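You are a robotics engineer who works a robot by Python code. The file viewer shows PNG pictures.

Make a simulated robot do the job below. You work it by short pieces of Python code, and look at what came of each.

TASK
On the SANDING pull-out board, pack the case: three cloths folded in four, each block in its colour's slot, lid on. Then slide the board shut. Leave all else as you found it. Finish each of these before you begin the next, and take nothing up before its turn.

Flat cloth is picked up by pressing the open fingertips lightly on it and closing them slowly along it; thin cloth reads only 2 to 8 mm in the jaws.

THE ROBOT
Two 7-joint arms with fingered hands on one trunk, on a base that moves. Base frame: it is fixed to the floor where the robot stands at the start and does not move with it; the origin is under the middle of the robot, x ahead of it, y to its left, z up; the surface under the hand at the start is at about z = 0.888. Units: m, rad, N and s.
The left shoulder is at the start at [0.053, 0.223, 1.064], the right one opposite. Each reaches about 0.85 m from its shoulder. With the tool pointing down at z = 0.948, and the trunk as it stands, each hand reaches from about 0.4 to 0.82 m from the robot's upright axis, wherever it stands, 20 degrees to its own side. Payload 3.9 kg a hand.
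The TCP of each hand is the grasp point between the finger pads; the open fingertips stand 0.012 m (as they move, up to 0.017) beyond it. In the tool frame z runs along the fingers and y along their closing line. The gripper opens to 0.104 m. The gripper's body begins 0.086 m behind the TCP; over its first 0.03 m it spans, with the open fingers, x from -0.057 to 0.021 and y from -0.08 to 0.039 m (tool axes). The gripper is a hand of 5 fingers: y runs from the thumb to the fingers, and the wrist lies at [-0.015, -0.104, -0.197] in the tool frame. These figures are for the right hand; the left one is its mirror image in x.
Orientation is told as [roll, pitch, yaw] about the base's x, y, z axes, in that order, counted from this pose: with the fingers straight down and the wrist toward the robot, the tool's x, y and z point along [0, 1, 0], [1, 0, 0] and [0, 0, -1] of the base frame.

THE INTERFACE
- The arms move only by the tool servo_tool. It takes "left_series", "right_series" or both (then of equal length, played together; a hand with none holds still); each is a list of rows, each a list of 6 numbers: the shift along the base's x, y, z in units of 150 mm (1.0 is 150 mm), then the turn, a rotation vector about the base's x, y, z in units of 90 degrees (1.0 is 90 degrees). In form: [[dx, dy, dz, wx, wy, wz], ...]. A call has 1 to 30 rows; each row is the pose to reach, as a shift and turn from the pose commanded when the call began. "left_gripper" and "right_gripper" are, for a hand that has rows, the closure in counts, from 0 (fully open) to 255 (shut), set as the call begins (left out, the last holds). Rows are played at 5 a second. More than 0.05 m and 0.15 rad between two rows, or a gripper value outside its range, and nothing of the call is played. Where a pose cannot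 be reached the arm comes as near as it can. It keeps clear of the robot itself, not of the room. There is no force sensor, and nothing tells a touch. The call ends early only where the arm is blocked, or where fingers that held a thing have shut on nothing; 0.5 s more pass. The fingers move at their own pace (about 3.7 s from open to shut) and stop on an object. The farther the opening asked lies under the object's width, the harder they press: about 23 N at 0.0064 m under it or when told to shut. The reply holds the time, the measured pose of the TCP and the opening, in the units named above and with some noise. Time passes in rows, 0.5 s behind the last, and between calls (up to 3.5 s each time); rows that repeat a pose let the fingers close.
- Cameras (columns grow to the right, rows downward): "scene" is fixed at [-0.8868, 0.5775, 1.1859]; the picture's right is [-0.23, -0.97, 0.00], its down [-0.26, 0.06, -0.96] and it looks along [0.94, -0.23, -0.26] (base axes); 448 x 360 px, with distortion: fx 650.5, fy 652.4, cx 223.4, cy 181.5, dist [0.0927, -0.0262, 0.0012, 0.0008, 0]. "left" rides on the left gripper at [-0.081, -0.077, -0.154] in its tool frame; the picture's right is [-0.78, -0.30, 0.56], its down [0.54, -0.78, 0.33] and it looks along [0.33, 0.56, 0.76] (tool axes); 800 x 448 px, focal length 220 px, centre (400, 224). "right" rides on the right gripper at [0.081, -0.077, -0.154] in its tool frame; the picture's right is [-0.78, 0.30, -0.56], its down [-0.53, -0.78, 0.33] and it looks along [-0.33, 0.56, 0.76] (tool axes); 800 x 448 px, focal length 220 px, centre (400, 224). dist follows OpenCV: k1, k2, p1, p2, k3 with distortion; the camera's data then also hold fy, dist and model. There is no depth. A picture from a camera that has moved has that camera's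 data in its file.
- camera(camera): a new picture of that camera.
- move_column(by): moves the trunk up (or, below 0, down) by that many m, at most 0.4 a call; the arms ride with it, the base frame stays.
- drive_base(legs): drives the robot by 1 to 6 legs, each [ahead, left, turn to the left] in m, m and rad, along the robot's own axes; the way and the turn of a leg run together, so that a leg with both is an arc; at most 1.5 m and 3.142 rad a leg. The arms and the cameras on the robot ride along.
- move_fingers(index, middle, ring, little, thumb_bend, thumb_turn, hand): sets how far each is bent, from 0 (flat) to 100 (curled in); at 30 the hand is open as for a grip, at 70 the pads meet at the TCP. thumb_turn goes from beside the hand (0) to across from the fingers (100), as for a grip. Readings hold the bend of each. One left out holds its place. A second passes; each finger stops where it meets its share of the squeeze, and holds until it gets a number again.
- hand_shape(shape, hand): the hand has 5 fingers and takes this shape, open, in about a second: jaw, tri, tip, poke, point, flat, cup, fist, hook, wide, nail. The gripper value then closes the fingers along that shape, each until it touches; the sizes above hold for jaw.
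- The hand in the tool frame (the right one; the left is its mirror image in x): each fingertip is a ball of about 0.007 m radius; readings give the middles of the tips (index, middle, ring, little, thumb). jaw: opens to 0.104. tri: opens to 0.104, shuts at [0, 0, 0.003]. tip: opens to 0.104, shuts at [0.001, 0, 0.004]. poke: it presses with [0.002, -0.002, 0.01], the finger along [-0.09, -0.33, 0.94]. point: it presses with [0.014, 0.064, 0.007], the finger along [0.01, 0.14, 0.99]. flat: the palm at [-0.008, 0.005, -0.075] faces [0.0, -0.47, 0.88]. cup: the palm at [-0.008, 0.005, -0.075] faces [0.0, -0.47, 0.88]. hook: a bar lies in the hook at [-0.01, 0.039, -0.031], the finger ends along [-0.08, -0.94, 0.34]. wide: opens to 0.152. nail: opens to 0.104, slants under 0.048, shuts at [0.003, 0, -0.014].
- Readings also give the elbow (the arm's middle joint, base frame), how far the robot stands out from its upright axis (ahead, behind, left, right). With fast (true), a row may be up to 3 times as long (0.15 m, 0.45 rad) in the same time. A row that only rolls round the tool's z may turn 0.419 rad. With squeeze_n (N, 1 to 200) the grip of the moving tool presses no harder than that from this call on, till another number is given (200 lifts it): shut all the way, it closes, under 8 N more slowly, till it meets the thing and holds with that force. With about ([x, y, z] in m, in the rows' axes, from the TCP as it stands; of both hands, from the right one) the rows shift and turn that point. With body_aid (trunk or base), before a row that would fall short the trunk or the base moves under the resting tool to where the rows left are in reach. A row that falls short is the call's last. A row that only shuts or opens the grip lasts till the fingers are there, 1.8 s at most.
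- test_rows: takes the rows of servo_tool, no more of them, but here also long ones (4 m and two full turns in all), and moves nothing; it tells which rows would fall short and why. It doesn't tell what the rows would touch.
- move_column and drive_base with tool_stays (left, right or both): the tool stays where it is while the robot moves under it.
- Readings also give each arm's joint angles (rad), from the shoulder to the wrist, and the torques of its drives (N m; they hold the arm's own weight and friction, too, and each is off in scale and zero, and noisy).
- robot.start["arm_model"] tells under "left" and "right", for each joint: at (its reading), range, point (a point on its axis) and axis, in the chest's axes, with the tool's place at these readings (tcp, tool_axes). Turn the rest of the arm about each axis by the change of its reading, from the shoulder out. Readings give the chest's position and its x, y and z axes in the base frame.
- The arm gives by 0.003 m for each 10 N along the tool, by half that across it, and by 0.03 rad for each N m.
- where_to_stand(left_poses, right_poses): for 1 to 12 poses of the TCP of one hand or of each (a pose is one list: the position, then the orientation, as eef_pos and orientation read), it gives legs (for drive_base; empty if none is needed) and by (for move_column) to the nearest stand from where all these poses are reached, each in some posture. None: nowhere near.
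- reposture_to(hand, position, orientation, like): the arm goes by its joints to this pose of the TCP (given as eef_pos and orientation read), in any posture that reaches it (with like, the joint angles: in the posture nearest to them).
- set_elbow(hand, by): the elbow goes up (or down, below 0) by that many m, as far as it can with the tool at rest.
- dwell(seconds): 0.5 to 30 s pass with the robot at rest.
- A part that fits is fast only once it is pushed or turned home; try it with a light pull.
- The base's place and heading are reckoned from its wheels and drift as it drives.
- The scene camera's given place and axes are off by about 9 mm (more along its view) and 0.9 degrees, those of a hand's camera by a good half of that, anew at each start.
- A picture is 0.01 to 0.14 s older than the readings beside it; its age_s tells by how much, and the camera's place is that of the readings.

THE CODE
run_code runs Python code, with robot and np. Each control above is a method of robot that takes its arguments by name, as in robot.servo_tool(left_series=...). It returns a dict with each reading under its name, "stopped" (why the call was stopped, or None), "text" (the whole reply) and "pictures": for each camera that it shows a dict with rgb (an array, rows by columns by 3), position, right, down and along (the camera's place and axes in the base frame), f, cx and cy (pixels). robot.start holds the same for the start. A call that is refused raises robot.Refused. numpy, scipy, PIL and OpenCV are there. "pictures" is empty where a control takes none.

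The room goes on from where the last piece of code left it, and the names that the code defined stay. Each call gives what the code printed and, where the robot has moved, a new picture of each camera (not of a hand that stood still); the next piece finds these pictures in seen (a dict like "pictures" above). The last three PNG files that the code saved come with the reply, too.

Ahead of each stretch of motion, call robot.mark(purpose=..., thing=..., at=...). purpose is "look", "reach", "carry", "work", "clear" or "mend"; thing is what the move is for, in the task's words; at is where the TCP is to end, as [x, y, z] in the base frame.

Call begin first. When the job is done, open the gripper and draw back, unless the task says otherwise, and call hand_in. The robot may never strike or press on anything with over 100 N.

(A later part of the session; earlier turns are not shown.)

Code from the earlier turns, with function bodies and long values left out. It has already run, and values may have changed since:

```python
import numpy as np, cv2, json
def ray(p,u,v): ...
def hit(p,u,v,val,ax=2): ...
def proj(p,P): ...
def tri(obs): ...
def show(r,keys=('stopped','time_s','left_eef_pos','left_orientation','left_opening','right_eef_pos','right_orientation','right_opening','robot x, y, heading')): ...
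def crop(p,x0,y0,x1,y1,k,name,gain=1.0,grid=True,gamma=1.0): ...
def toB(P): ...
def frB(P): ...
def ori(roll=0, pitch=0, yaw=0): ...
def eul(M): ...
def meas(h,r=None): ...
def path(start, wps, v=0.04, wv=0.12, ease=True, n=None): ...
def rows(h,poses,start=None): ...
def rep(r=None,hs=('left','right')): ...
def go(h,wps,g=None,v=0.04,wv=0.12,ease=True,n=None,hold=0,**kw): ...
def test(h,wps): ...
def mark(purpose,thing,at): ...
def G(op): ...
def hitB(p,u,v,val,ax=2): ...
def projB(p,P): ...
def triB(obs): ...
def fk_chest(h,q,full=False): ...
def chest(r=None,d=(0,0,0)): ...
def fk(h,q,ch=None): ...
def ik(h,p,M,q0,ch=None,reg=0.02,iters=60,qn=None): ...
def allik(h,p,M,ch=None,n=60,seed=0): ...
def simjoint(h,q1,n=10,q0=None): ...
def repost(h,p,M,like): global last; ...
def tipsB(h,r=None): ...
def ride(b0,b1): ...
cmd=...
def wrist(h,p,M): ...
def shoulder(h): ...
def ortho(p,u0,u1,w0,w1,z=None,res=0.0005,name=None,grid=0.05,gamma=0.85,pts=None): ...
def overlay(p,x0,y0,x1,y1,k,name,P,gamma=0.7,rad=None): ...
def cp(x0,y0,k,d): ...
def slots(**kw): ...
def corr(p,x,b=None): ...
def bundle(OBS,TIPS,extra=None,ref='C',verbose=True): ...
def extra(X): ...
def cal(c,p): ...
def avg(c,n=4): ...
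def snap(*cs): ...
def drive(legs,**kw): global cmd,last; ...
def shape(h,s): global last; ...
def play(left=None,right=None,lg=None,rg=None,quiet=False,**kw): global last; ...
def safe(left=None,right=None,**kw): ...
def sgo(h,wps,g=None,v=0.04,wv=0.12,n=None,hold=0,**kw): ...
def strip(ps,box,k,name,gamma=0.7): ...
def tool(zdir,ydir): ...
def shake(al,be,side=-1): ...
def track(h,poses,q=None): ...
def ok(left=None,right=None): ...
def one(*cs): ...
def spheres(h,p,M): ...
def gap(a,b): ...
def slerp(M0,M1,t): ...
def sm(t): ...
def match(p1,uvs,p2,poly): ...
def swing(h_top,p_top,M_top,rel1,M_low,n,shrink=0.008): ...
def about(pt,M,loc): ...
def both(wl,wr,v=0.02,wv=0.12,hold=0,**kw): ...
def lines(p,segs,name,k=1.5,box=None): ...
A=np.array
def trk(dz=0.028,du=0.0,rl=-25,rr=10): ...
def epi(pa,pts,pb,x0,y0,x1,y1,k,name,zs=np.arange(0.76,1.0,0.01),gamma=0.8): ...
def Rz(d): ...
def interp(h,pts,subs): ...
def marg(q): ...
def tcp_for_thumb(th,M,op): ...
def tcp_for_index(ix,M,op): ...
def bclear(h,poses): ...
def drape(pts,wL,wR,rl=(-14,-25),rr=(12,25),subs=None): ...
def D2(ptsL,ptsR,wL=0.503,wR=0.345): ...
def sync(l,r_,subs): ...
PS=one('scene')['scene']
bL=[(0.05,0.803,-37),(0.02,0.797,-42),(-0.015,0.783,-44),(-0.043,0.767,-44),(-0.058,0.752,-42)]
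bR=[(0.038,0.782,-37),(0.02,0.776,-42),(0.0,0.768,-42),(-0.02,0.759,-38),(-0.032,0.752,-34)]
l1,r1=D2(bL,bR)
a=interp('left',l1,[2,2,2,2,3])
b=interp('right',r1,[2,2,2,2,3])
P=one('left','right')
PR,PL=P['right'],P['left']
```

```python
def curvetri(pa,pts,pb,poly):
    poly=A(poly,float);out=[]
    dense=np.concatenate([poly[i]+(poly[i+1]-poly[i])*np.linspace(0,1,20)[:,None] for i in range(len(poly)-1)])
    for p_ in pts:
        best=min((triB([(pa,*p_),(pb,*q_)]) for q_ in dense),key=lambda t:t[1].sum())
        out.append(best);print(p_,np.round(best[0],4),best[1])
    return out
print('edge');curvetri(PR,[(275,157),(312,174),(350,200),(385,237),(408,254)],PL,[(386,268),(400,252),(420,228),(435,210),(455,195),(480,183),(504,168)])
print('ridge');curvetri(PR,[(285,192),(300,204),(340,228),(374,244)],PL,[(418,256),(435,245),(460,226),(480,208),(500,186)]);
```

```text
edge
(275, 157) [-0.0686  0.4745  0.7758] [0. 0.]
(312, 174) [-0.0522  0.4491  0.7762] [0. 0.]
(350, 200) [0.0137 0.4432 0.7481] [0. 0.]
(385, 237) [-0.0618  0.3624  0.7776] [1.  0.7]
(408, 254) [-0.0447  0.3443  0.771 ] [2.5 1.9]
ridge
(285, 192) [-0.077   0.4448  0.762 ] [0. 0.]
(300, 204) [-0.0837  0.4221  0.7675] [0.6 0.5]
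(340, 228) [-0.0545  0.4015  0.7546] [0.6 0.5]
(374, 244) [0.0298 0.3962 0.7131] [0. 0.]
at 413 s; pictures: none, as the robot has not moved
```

```python
PS=one('scene')['scene']
crop(PS,200,305,330,360,9,'/tmp/a.png',gamma=1.2)
epi(PR,[(312,174),(350,200),(385,237),(340,228),(374,244)],PS,200,305,330,360,9,'/tmp/b.png',zs=np.arange(0.745,0.80,0.005),gamma=1.2)
for px in [(312,174),(350,200),(385,237),(340,228),(374,244)]: print(px,[np.round(hitB(PR,*px,z),3).tolist() for z in(0.755,0.765,0.775)])
print(toB(PR['position']),toB(PL['position']))
```

```text
(312, 174) [[-0.008, 0.487, 0.755], [-0.029, 0.469, 0.765], [-0.05, 0.451, 0.775]]
(350, 200) [[-0.001, 0.435, 0.755], [-0.023, 0.423, 0.765], [-0.044, 0.41, 0.775]]
(385, 237) [[-0.019, 0.375, 0.755], [-0.039, 0.369, 0.765], [-0.058, 0.363, 0.775]]
(340, 228) [[-0.056, 0.401, 0.755], [-0.072, 0.392, 0.765], [-0.087, 0.384, 0.775]]
(374, 244) [[-0.042, 0.373, 0.755], [-0.059, 0.368, 0.765], [-0.076, 0.362, 0.775]]
[-0.199   0.3229  0.8469] [-0.2272  0.5308  0.8302]
at 413 s; pictures: a.png, b.png
```

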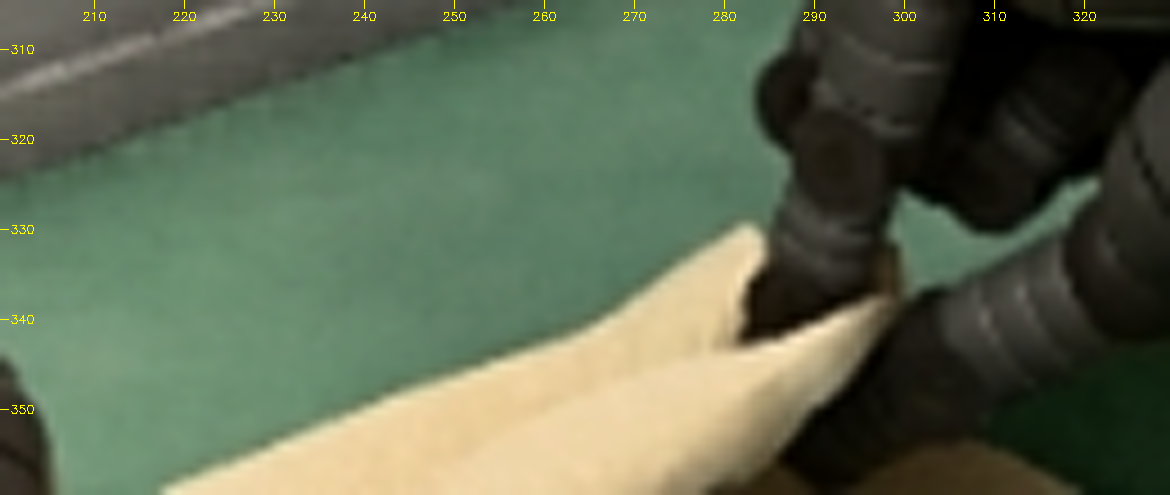

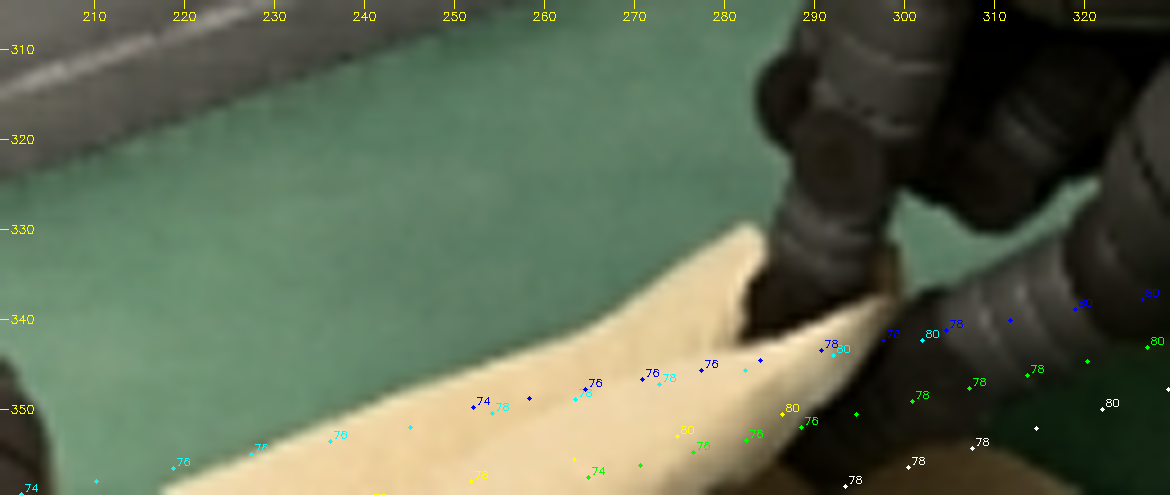

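```python
print(np.round(tipsB('right')[[0,4]],4))
seq=[((-0.026,0.349,0.757),-24,0.012),((-0.031,0.348,0.758),-12,0.024),((-0.042,0.346,0.756),0,0.03),((-0.056,0.342,0.752),8,0.03),((-0.070,0.338,0.750),12,0.03),((-0.082,0.338,0.762),12,0.03),((-0.085,0.34,0.80),12,0.03)]
b=[]
for ix,p_,op in seq:
    M_=ori(12,p_,20);b.append((tcp_for_index(A(ix),M_,op),M_))
b=interp('right',b,[2,2,2,2,2,1,2])
print(bclear('right',b),[np.round(x[0],3).tolist() for x in b])
th=[x[0]-x[1][:,1]*0.022 for x in b];print(np.round(th,3)[[1,3,5,7,9,10]])
```

```text
[[-0.0296  0.3488  0.7493]
 [-0.0344  0.3425  0.7438]]
0.0272 [[-0.035, 0.344, 0.753], [-0.038, 0.344, 0.754], [-0.044, 0.342, 0.756], [-0.049, 0.341, 0.757], [-0.056, 0.339, 0.758], [-0.063, 0.338, 0.759], [-0.07, 0.336, 0.758], [-0.076, 0.334, 0.758], [-0.083, 0.332, 0.758], [-0.09, 0.33, 0.758], [-0.102, 0.33, 0.77], [-0.103, 0.331, 0.789], [-0.105, 0.332, 0.808]]
[[-0.057  0.337  0.745]
 [-0.07   0.333  0.752]
 [-0.084  0.33   0.759]
 [-0.097  0.326  0.761]
 [-0.11   0.323  0.762]
 [-0.122  0.323  0.774]]
at 413 s; pictures: none, as the robot has not moved
```

```python
mark('work','beige cloth',b[-1][0])
r=safe(right=b,rg=G(0.03))
P=one('left','right','scene');PR,PL,PS=P['right'],P['left'],P['scene']
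crop(PR,250,90,500,300,4,'/tmp/a.png',gamma=1.1)
crop(PL,370,140,600,340,5,'/tmp/b.png',gamma=1.1)
```

```text
t 416.4 stopped: None
  right [-0.1047  0.3327  0.8074] [11.9 11.9 19.8] open 0.0319 err [ 0.2  0.6 -0.1] elbow [-0.133 -0.045  0.994] 
     q [1.494, -0.044, -1.511, 1.653, 0.958, -1.382, 1.44] tq [11.52, -0.73, 4.64, 2.09, -0.41, 0.22, -0.23]
at 416 s; pictures: scene, right, a.png, b.png
```

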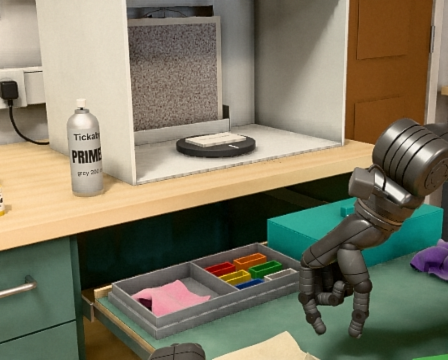

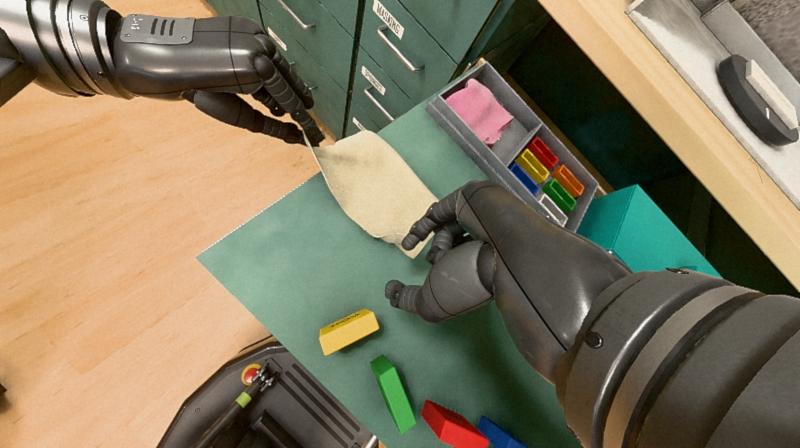

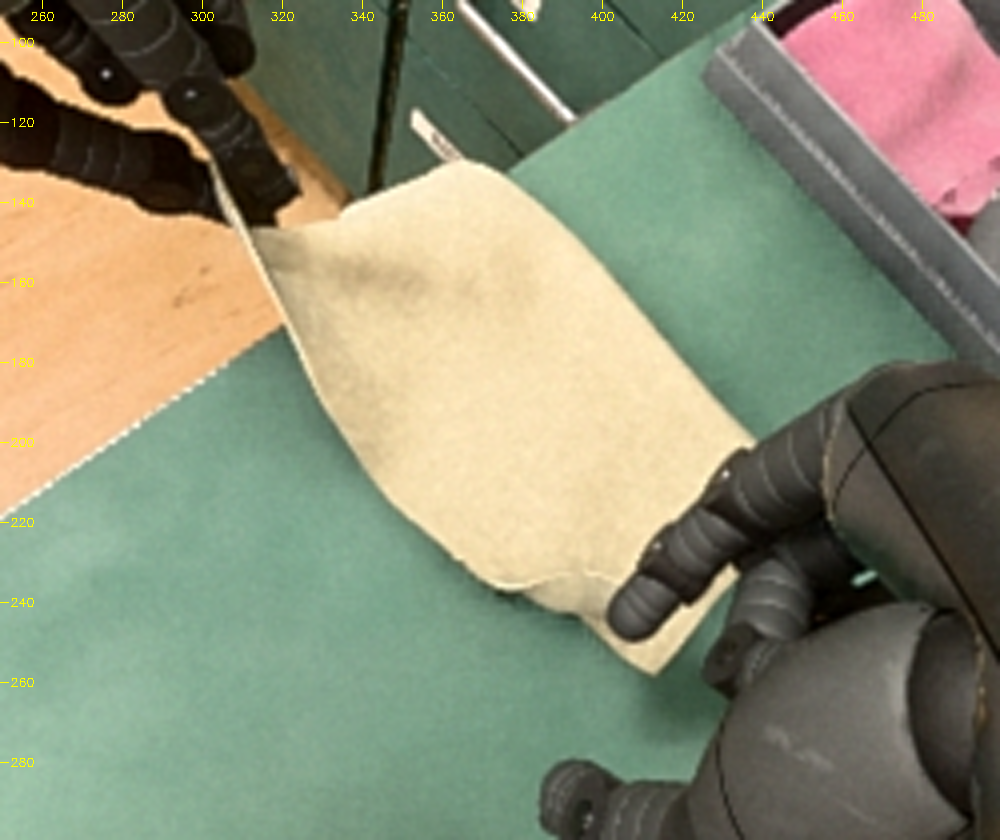

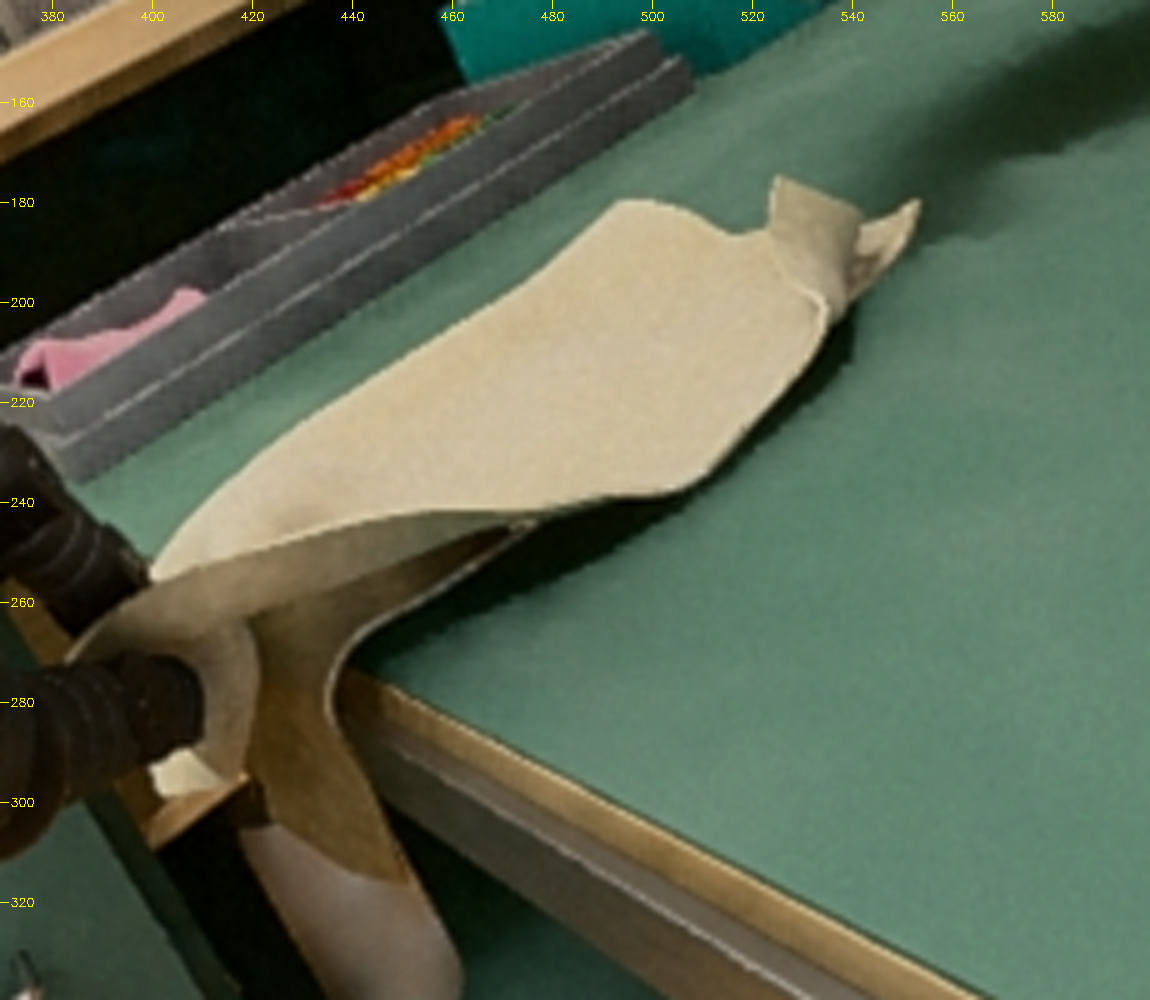

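```python
Me=ori(0,-82,-63)
wl=[(A([-0.066,0.505,0.754]),ori(-14,-38,-25)),(A([-0.085,0.513,0.758]),ori(-14,-36,-27)),(A([-0.10,0.535,0.765]),ori(-12,-42,-33)),(A([-0.07,0.575,0.755]),ori(-4,-68,-52))]
a=interp('left',wl,[3,2,2,5])
b=path(cmd['right'],[(A([-0.10,0.26,0.85]),ori(25,0,20))],n=12)
print(ok(left=a,right=b))
mark('clear','beige cloth',wl[-1][0])
r=safe(left=a,right=b,lg=G(0.076))
P=one('left','right','scene');PR,PL,PS=P['right'],P['left'],P['scene']
crop(PR,270,130,450,280,6,'/tmp/a.png',gamma=1.1)
crop(PL,340,130,600,340,4,'/tmp/b.png',gamma=1.0)
ortho(PR,-0.15,0.10,0.27,0.54,z=0.74,res=0.0004,name='/tmp/c.png')
```

```text
OK
t 419.4 stopped: None
  left [-0.0708  0.5736  0.7547] [ -3.9 -68.  -52. ] open 0.077 err [-0.8 -1.4 -0.3] elbow [-0.405  0.571  0.812] 
     q [0.248, 0.644, 0.424, 0.932, 2.353, -1.698, -1.726] tq [11.09, 9.97, 3.86, 6.59, 1.09, -0.16, -0.08]
  right [-0.0992  0.2604  0.8503] [24.8  0.1 20.2] open 0.0319 err [0.8 0.4 0.3] elbow [-0.147 -0.167  0.979] 
     q [1.433, 0.33, -1.431, 2.063, 0.78, -1.223, 1.541] tq [10.96, -0.76, 4.26, 1.76, -0.6, 0.42, -0.22]
at 419 s; pictures: scene, right, left, a.png, b.png, c.png
```

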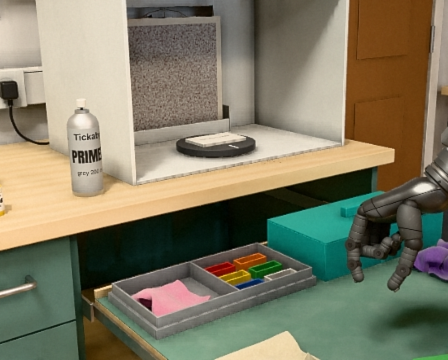

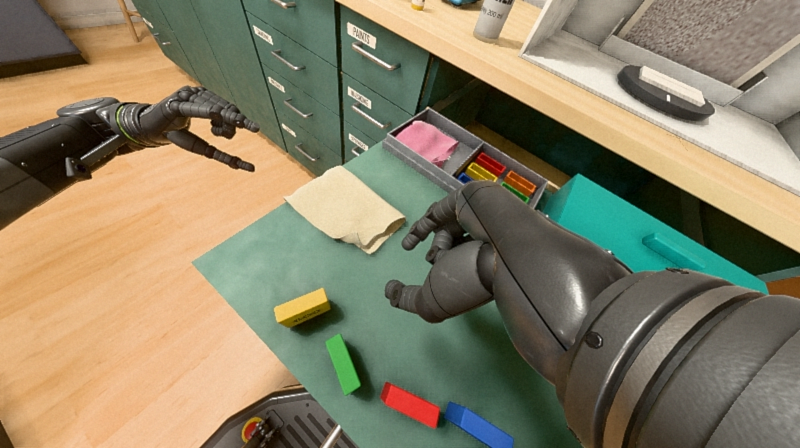

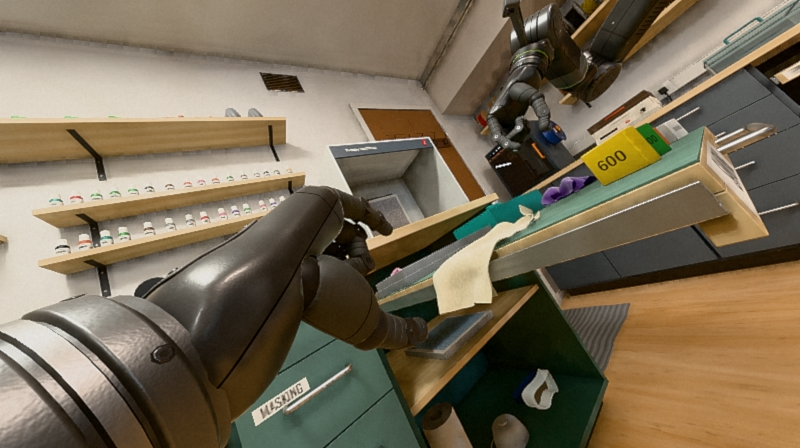

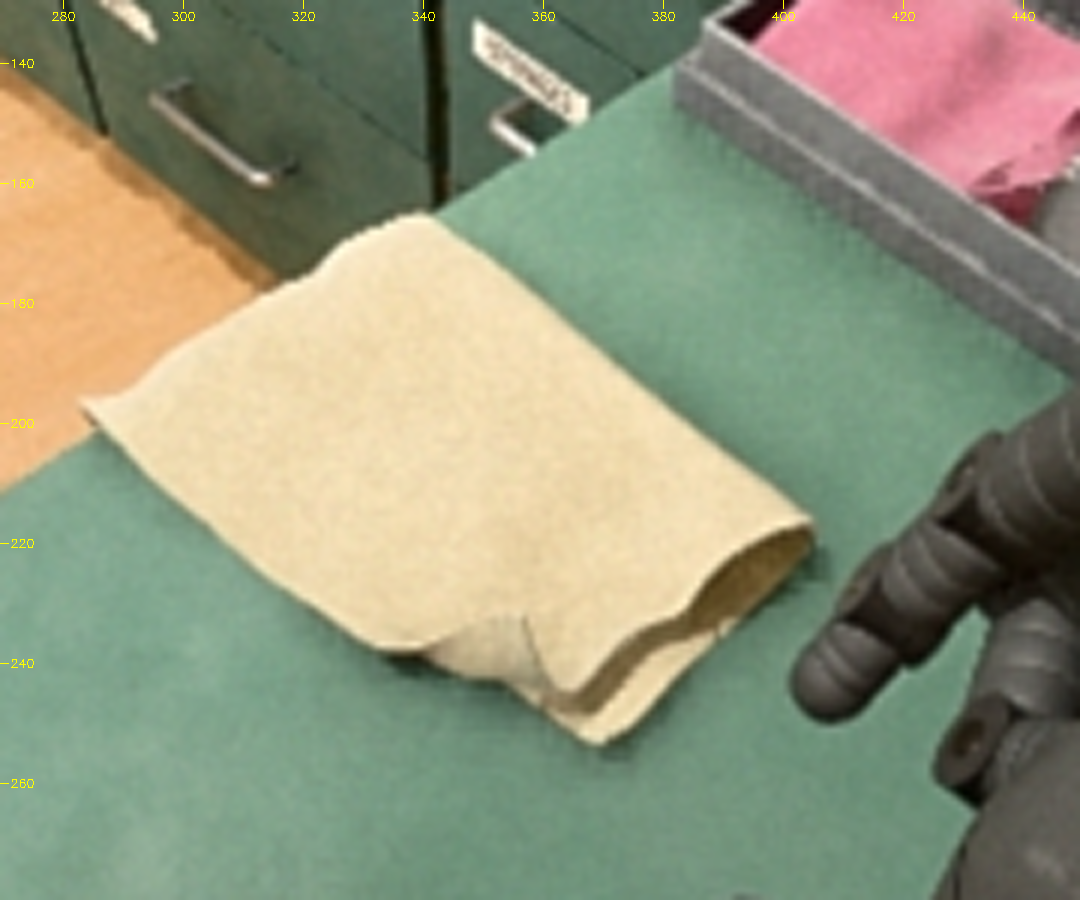

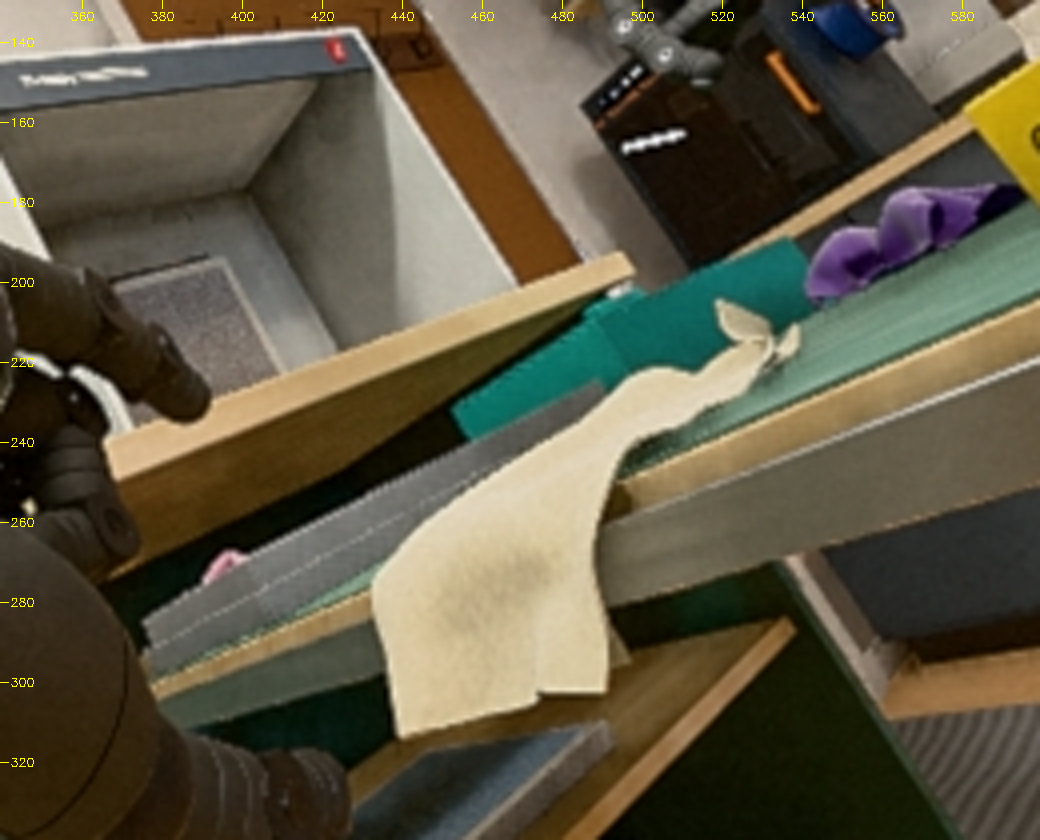

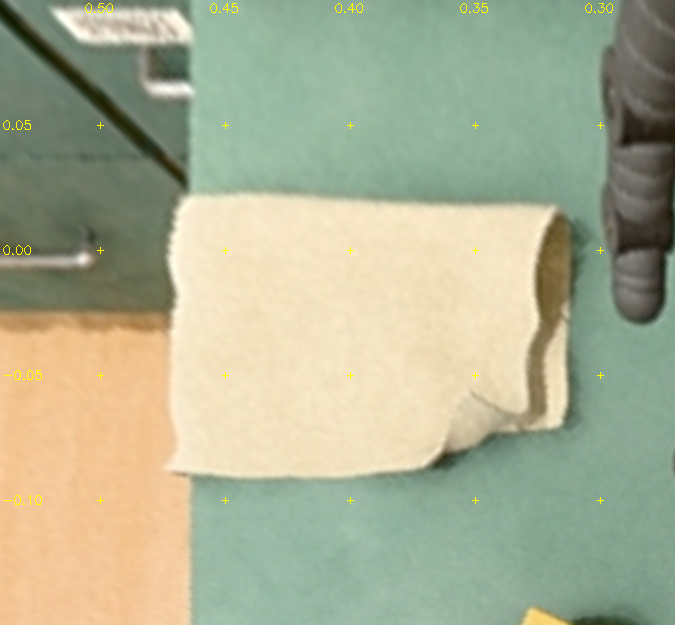

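```python
print('ear tip',triB([(PR,357,232),(PL,519,205)]))
crop(PR,325,215,385,265,16,'/tmp/a.png',gamma=1.4)
crop(PL,500,195,550,240,18,'/tmp/b.png',gamma=1.0)
for px in [(439,314),(474,305),(491,302),(497,296)]: print(px,np.round(hitB(PL,*px,0.485,1),4))
print(np.round(hitB(PR,340,238,0.742),3),np.round(hitB(PR,362,247,0.745),3),np.round(hitB(PR,369,253,0.737),3))
```

```text
ear tip (array([-0.0658,  0.3436,  0.7624]), array([0., 0.]))
(439, 314) [0.039 0.485 0.683]
(474, 305) [-0.0332  0.485   0.6858]
(491, 302) [-0.0584  0.485   0.6854]
(497, 296) [-0.0698  0.485   0.6901]
[-0.081  0.362  0.742] [-0.071  0.329  0.745] [-0.068  0.317  0.737]
at 419 s; pictures: a.png, b.png
```

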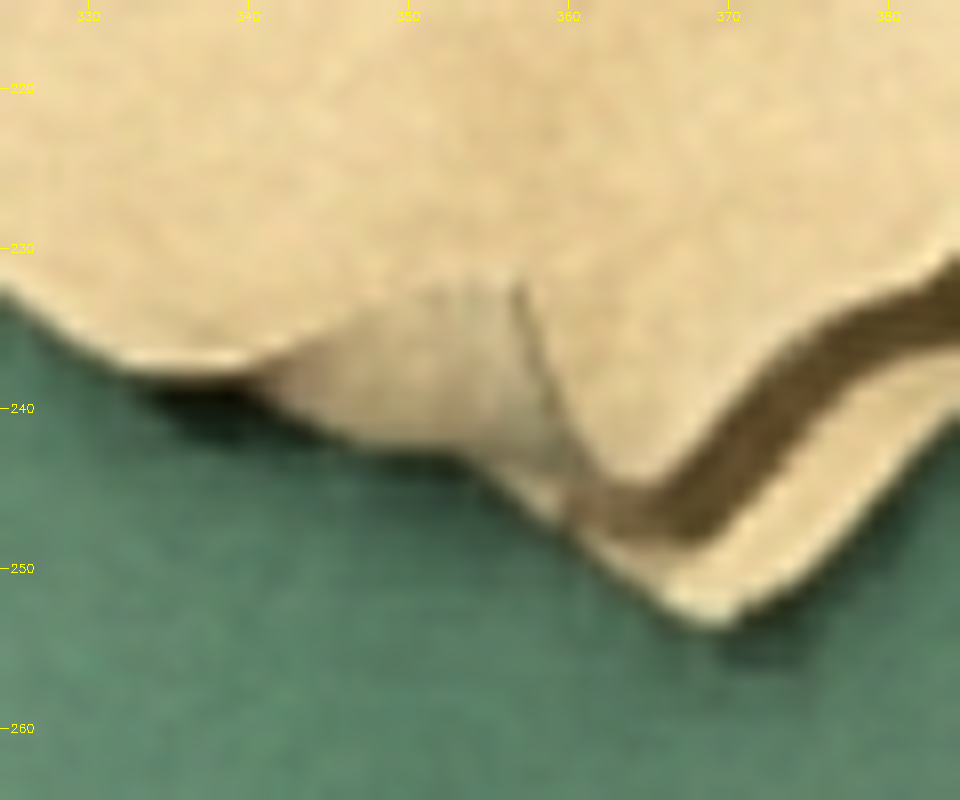

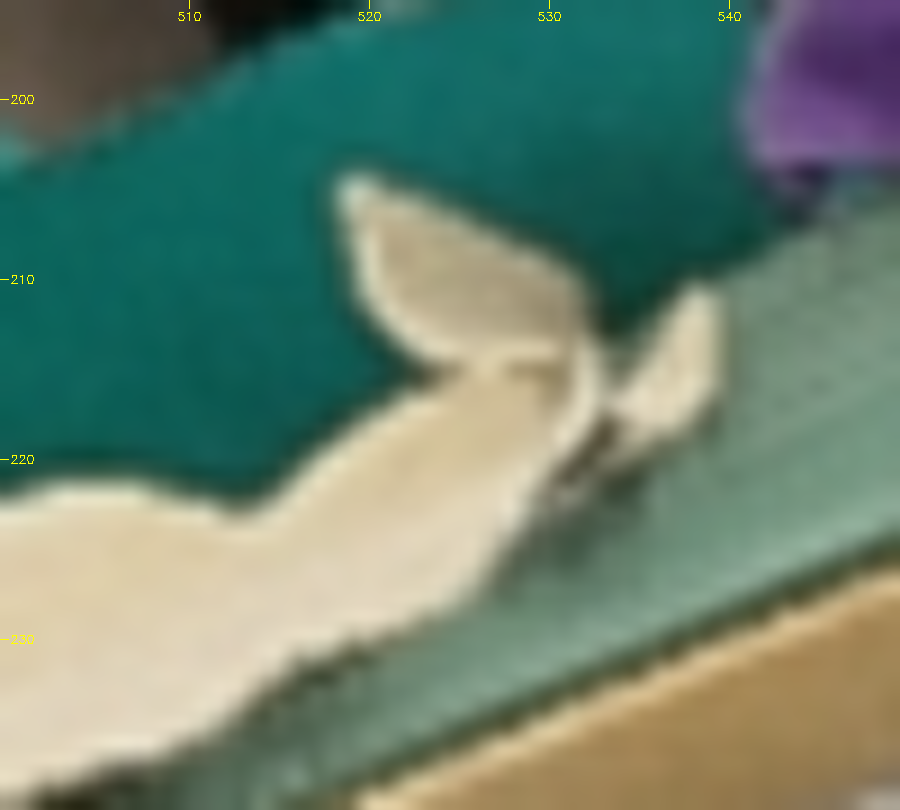

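```python
Mr=ori(14,0,20)
wr=[(A([-0.042,0.335,0.79]),Mr),(A([-0.042,0.349,0.757]),Mr),(A([-0.066,0.345,0.754]),Mr),(A([-0.092,0.337,0.751]),Mr),(A([-0.101,0.33,0.768]),Mr),(A([-0.095,0.26,0.85]),ori(25,0,20))]
b=interp('right',wr,[5,3,2,2,1,5])
um=-0.025
th=[((um,0.53,0.669),-82),((um,0.470,0.669),-82),((um,0.470,0.683),-82)]
wl=[(tcp_for_thumb(A(t_),ori(0,p_,-63),0.076),ori(0,p_,-63)) for t_,p_ in th]
a=interp('left',wl,[8,7,3])
print(len(a),len(b),bclear('right',b),min(gap(x,y) for x,y in zip(a,b)),ok(left=a,right=b))
print([np.round(x[0],3).tolist() for x in wl])
```

```text
18 18 0.0187 0.14927144442990298 left hand would fall short: row 7, 8, 9, 10, 11, 12 (row 7: joint 6 at its end (1 is at the shoulder); short by 0.011 m and 0.035 rad; another posture of the arm reaches the last pose; with body_aid the robot looks for a place fro
[[-0.023, 0.527, 0.714], [-0.023, 0.467, 0.714], [-0.023, 0.467, 0.728]]
at 419 s; pictures: scene
```

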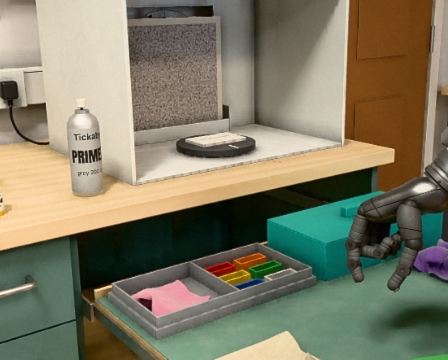

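```python
def endpath(um,yaw,w0=0.515,op=0.076):
    th=[((um,w0,0.669),-82),((um,0.470,0.669),-82),((um,0.470,0.683),-82)]
    return [(tcp_for_thumb(A(t_),ori(0,p_,yaw),op),ori(0,p_,yaw)) for t_,p_ in th]
def arcpath(um,yaw,op=0.076):
    th=[((um,0.484,0.690),-79),((um,0.498,0.702),-75),((um,0.505,0.714),-71),((um,0.504,0.732),-66),((um,0.496,0.744),-62)]
    return [(tcp_for_thumb(A(t_),ori(0,p_,yaw),op),ori(0,p_,yaw)) for t_,p_ in th]
for yaw in(-63,-58,-54,-50):
    a=interp('left',endpath(um,yaw)+arcpath(um,yaw),[8,7,3,1,1,1,1,1]);print(yaw,ok(left=a)[:150])
```

```text
-63 left hand would fall short: row 8, 9, 10 (row 8: joint 6 at its end (1 is at the shoulder); short by 0.013 m and 0.035 rad; another posture of the arm
-58 OK
-54 OK
-50 OK
at 419 s; pictures: scene
```

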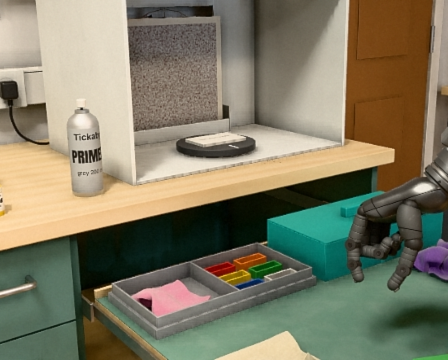

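```python
YE=-57
wl=endpath(um,YE);a=interp('left',wl,[8,7,3])
mark('reach','beige cloth',wl[-1][0])
r=safe(left=a,right=b,rg=250,squeeze_n=12)
P=one('left','right');PR,PL=P['right'],P['left']
crop(PR,270,130,450,280,6,'/tmp/a.png',gamma=1.1)
crop(PL,340,150,580,370,4,'/tmp/b.png',gamma=1.0)
print(np.round(tipsB('left')[[0,4]],4))
```

```text
t 423.5 stopped: None
  left [-0.023   0.4663  0.728 ] [ -1.8 -82.1 -54.7] open 0.077 err [ 0.1 -0.9 -0.5] elbow [-0.361  0.502  0.78 ] 
     q [0.386, 0.403, 0.326, 0.817, 2.374, -1.709, -1.913] tq [14.14, 7.11, 2.83, 7.12, 0.93, -0.24, -0.01]
  right [-0.0938  0.2604  0.8498] [25.1  0.2 19.8] open 0.0024 err [ 1.2  0.4 -0.2] elbow [-0.147 -0.167  0.979] 
     q [1.433, 0.33, -1.433, 2.047, 0.782, -1.211, 1.539] tq [11.47, -1.12, 4.85, 1.81, -0.57, 0.45, -0.2]
[[-0.0179  0.458   0.7722]
 [-0.0248  0.4696  0.6822]]
at 424 s; pictures: scene, right, left, a.png, b.png
```

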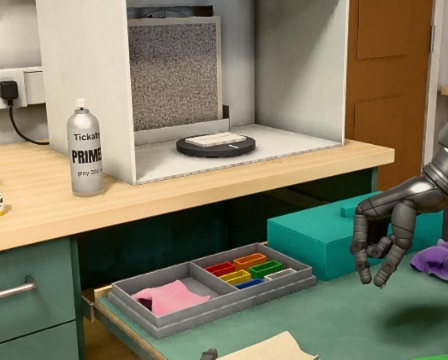

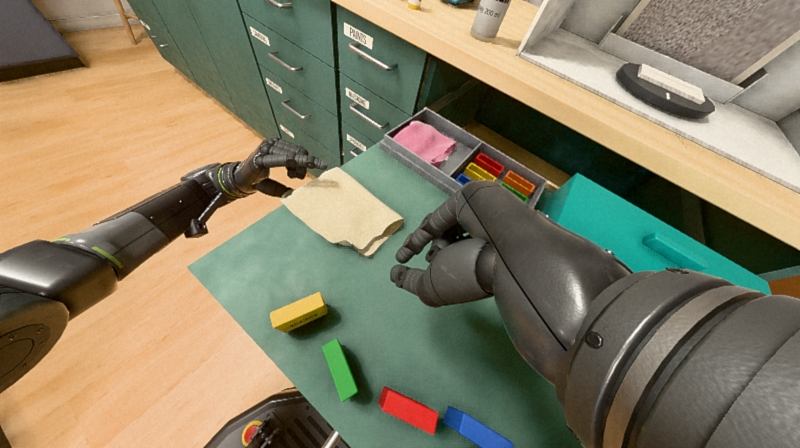

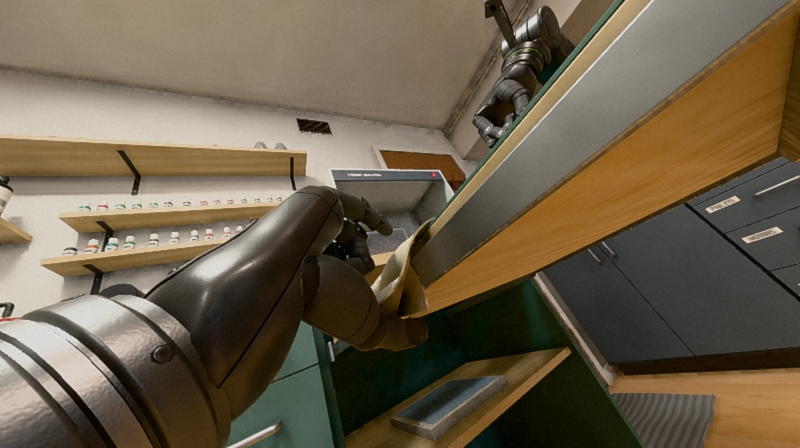

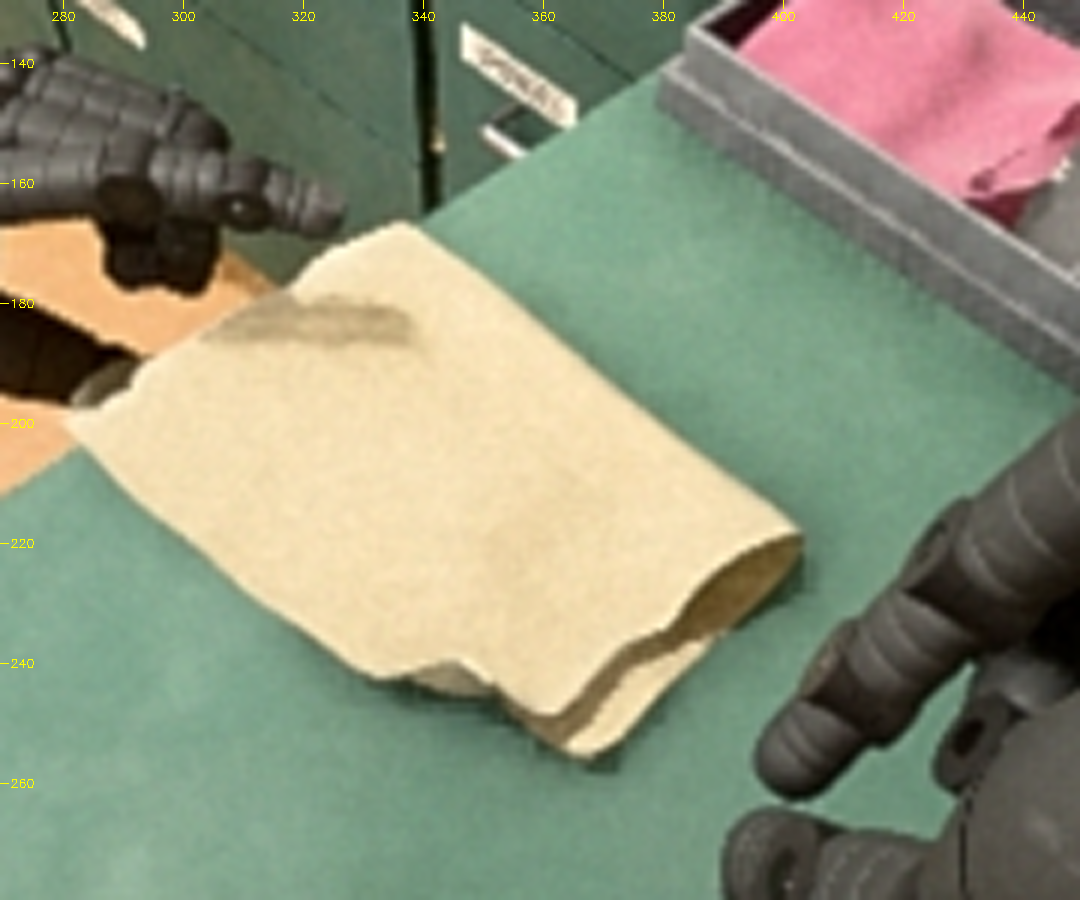

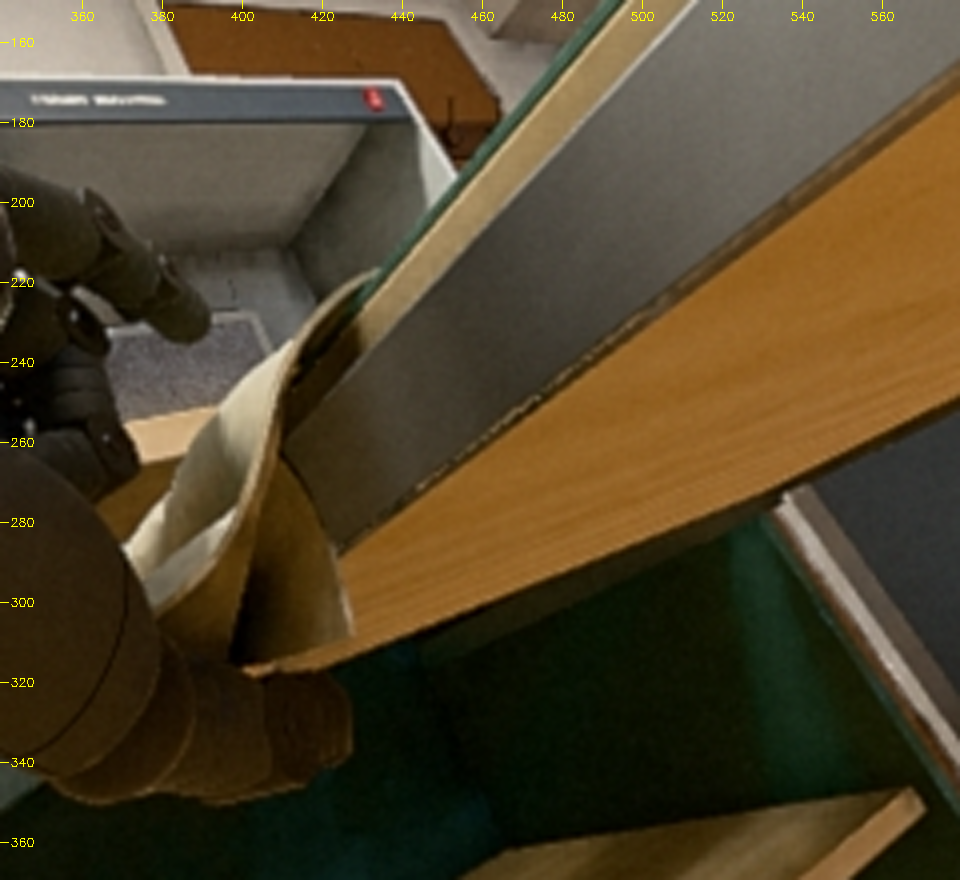

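```python
wl=arcpath(um,YE);a=interp('left',wl,[2,2,1,2,2])
mark('reach','beige cloth',wl[-1][0])
r=safe(left=a)
P=one('left','right');PR,PL=P['right'],P['left']
crop(PR,250,120,430,270,6,'/tmp/a.png',gamma=1.1)
crop(PL,340,180,540,370,5,'/tmp/b.png',gamma=0.9)
print(np.round(tipsB('left')[[0,4]],4))
```

```text
t 425.7 stopped: None
  left [-0.0155  0.479   0.7857] [ -0.1 -62.1 -56.7] open 0.077 err [-0.7 -1.3  0.1] elbow [-0.402  0.546  0.795] 
     q [0.253, 0.559, 0.314, 1.306, 2.215, -1.388, -1.567] tq [12.04, 8.27, 4.99, 6.94, 1.13, -0.03, -0.06]
[[-0.0026  0.4585  0.8239]
 [-0.0255  0.4954  0.7439]]
at 426 s; pictures: scene, left, a.png, b.png
```

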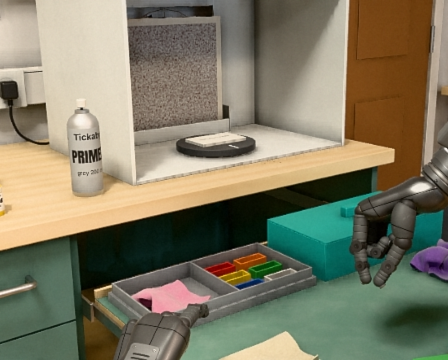

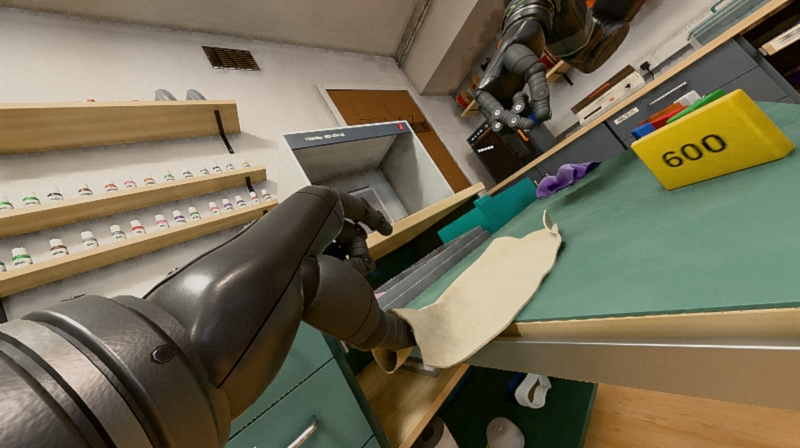

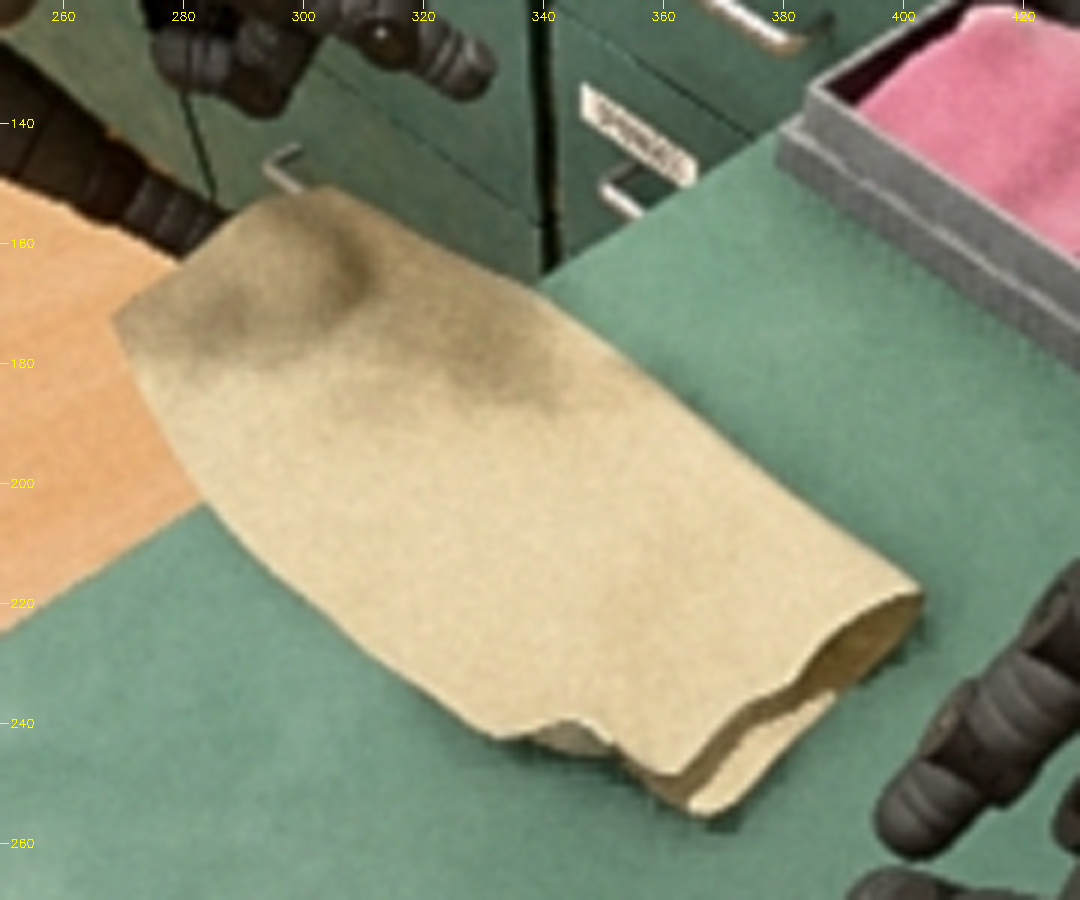

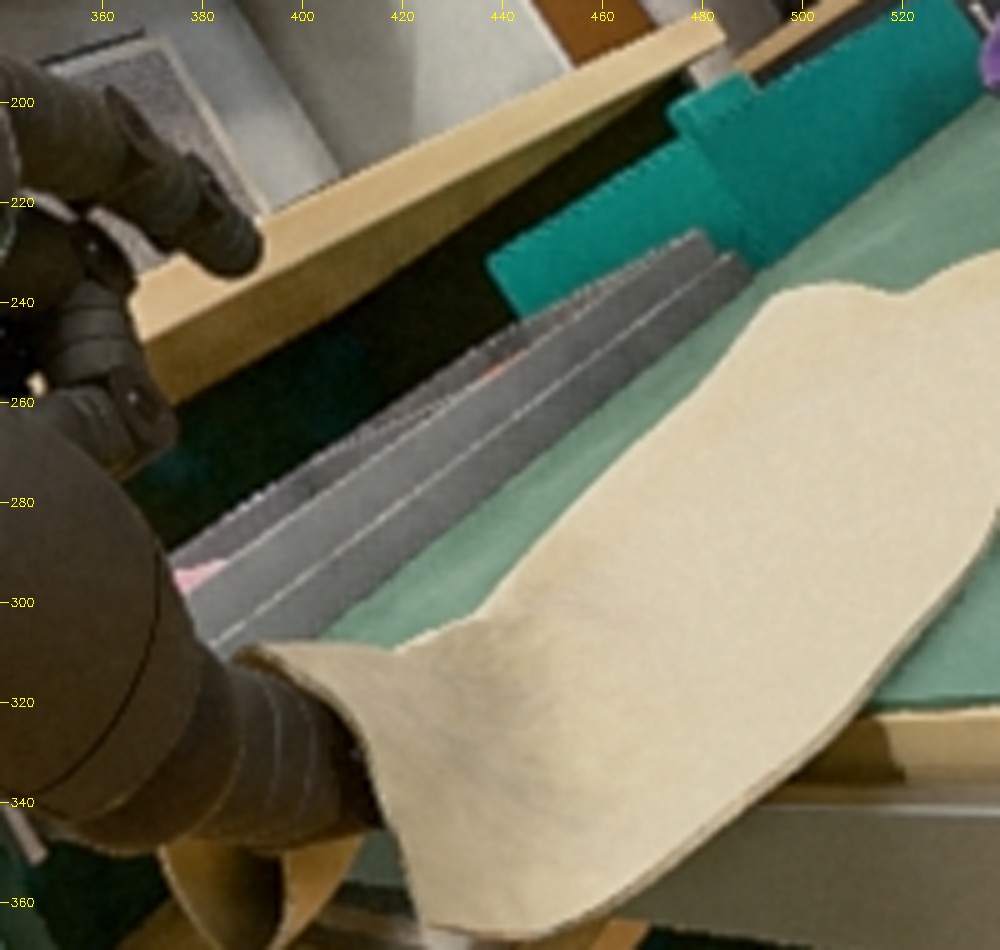

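```python
M_=cmd['left'][1];thp=A([um,0.496,0.745])
a=[(tcp_for_thumb(thp,M_,max(0,0.076-0.0058*(i+1))),M_) for i in range(14)]
mark('reach','beige cloth',a[-1][0])
r=safe(left=a+[a[-1]]*2,lg=255,squeeze_n=15)
t_=tipsB('left');print('tipgap',np.linalg.norm(t_[0]-t_[4]),np.round(t_[[0,4]],4))
P=one('left','right');PR,PL=P['right'],P['left']
crop(PR,250,120,430,270,6,'/tmp/a.png',gamma=1.1)
crop(PL,340,180,540,370,5,'/tmp/b.png',gamma=0.9)
ortho(PR,-0.15,0.10,0.27,0.56,z=0.745,res=0.0004,name='/tmp/c.png')
```

```text
t 429.4 stopped: None
  left [-0.0244  0.4944  0.7529] [ -0.1 -62.3 -56.7] open 0.0 err [ 0.1 -0.9 -0.1] elbow [-0.399  0.544  0.794] 
     q [0.262, 0.552, 0.325, 1.175, 2.217, -1.473, -1.663] tq [12.22, 8.06, 4.41, 7.24, 1.05, -0.08, 0.03]
tipgap 0.013708756325794118 [[-0.0242  0.4881  0.7561]
 [-0.0241  0.4942  0.7439]]
at 430 s; pictures: scene, left, a.png, b.png, c.png
```

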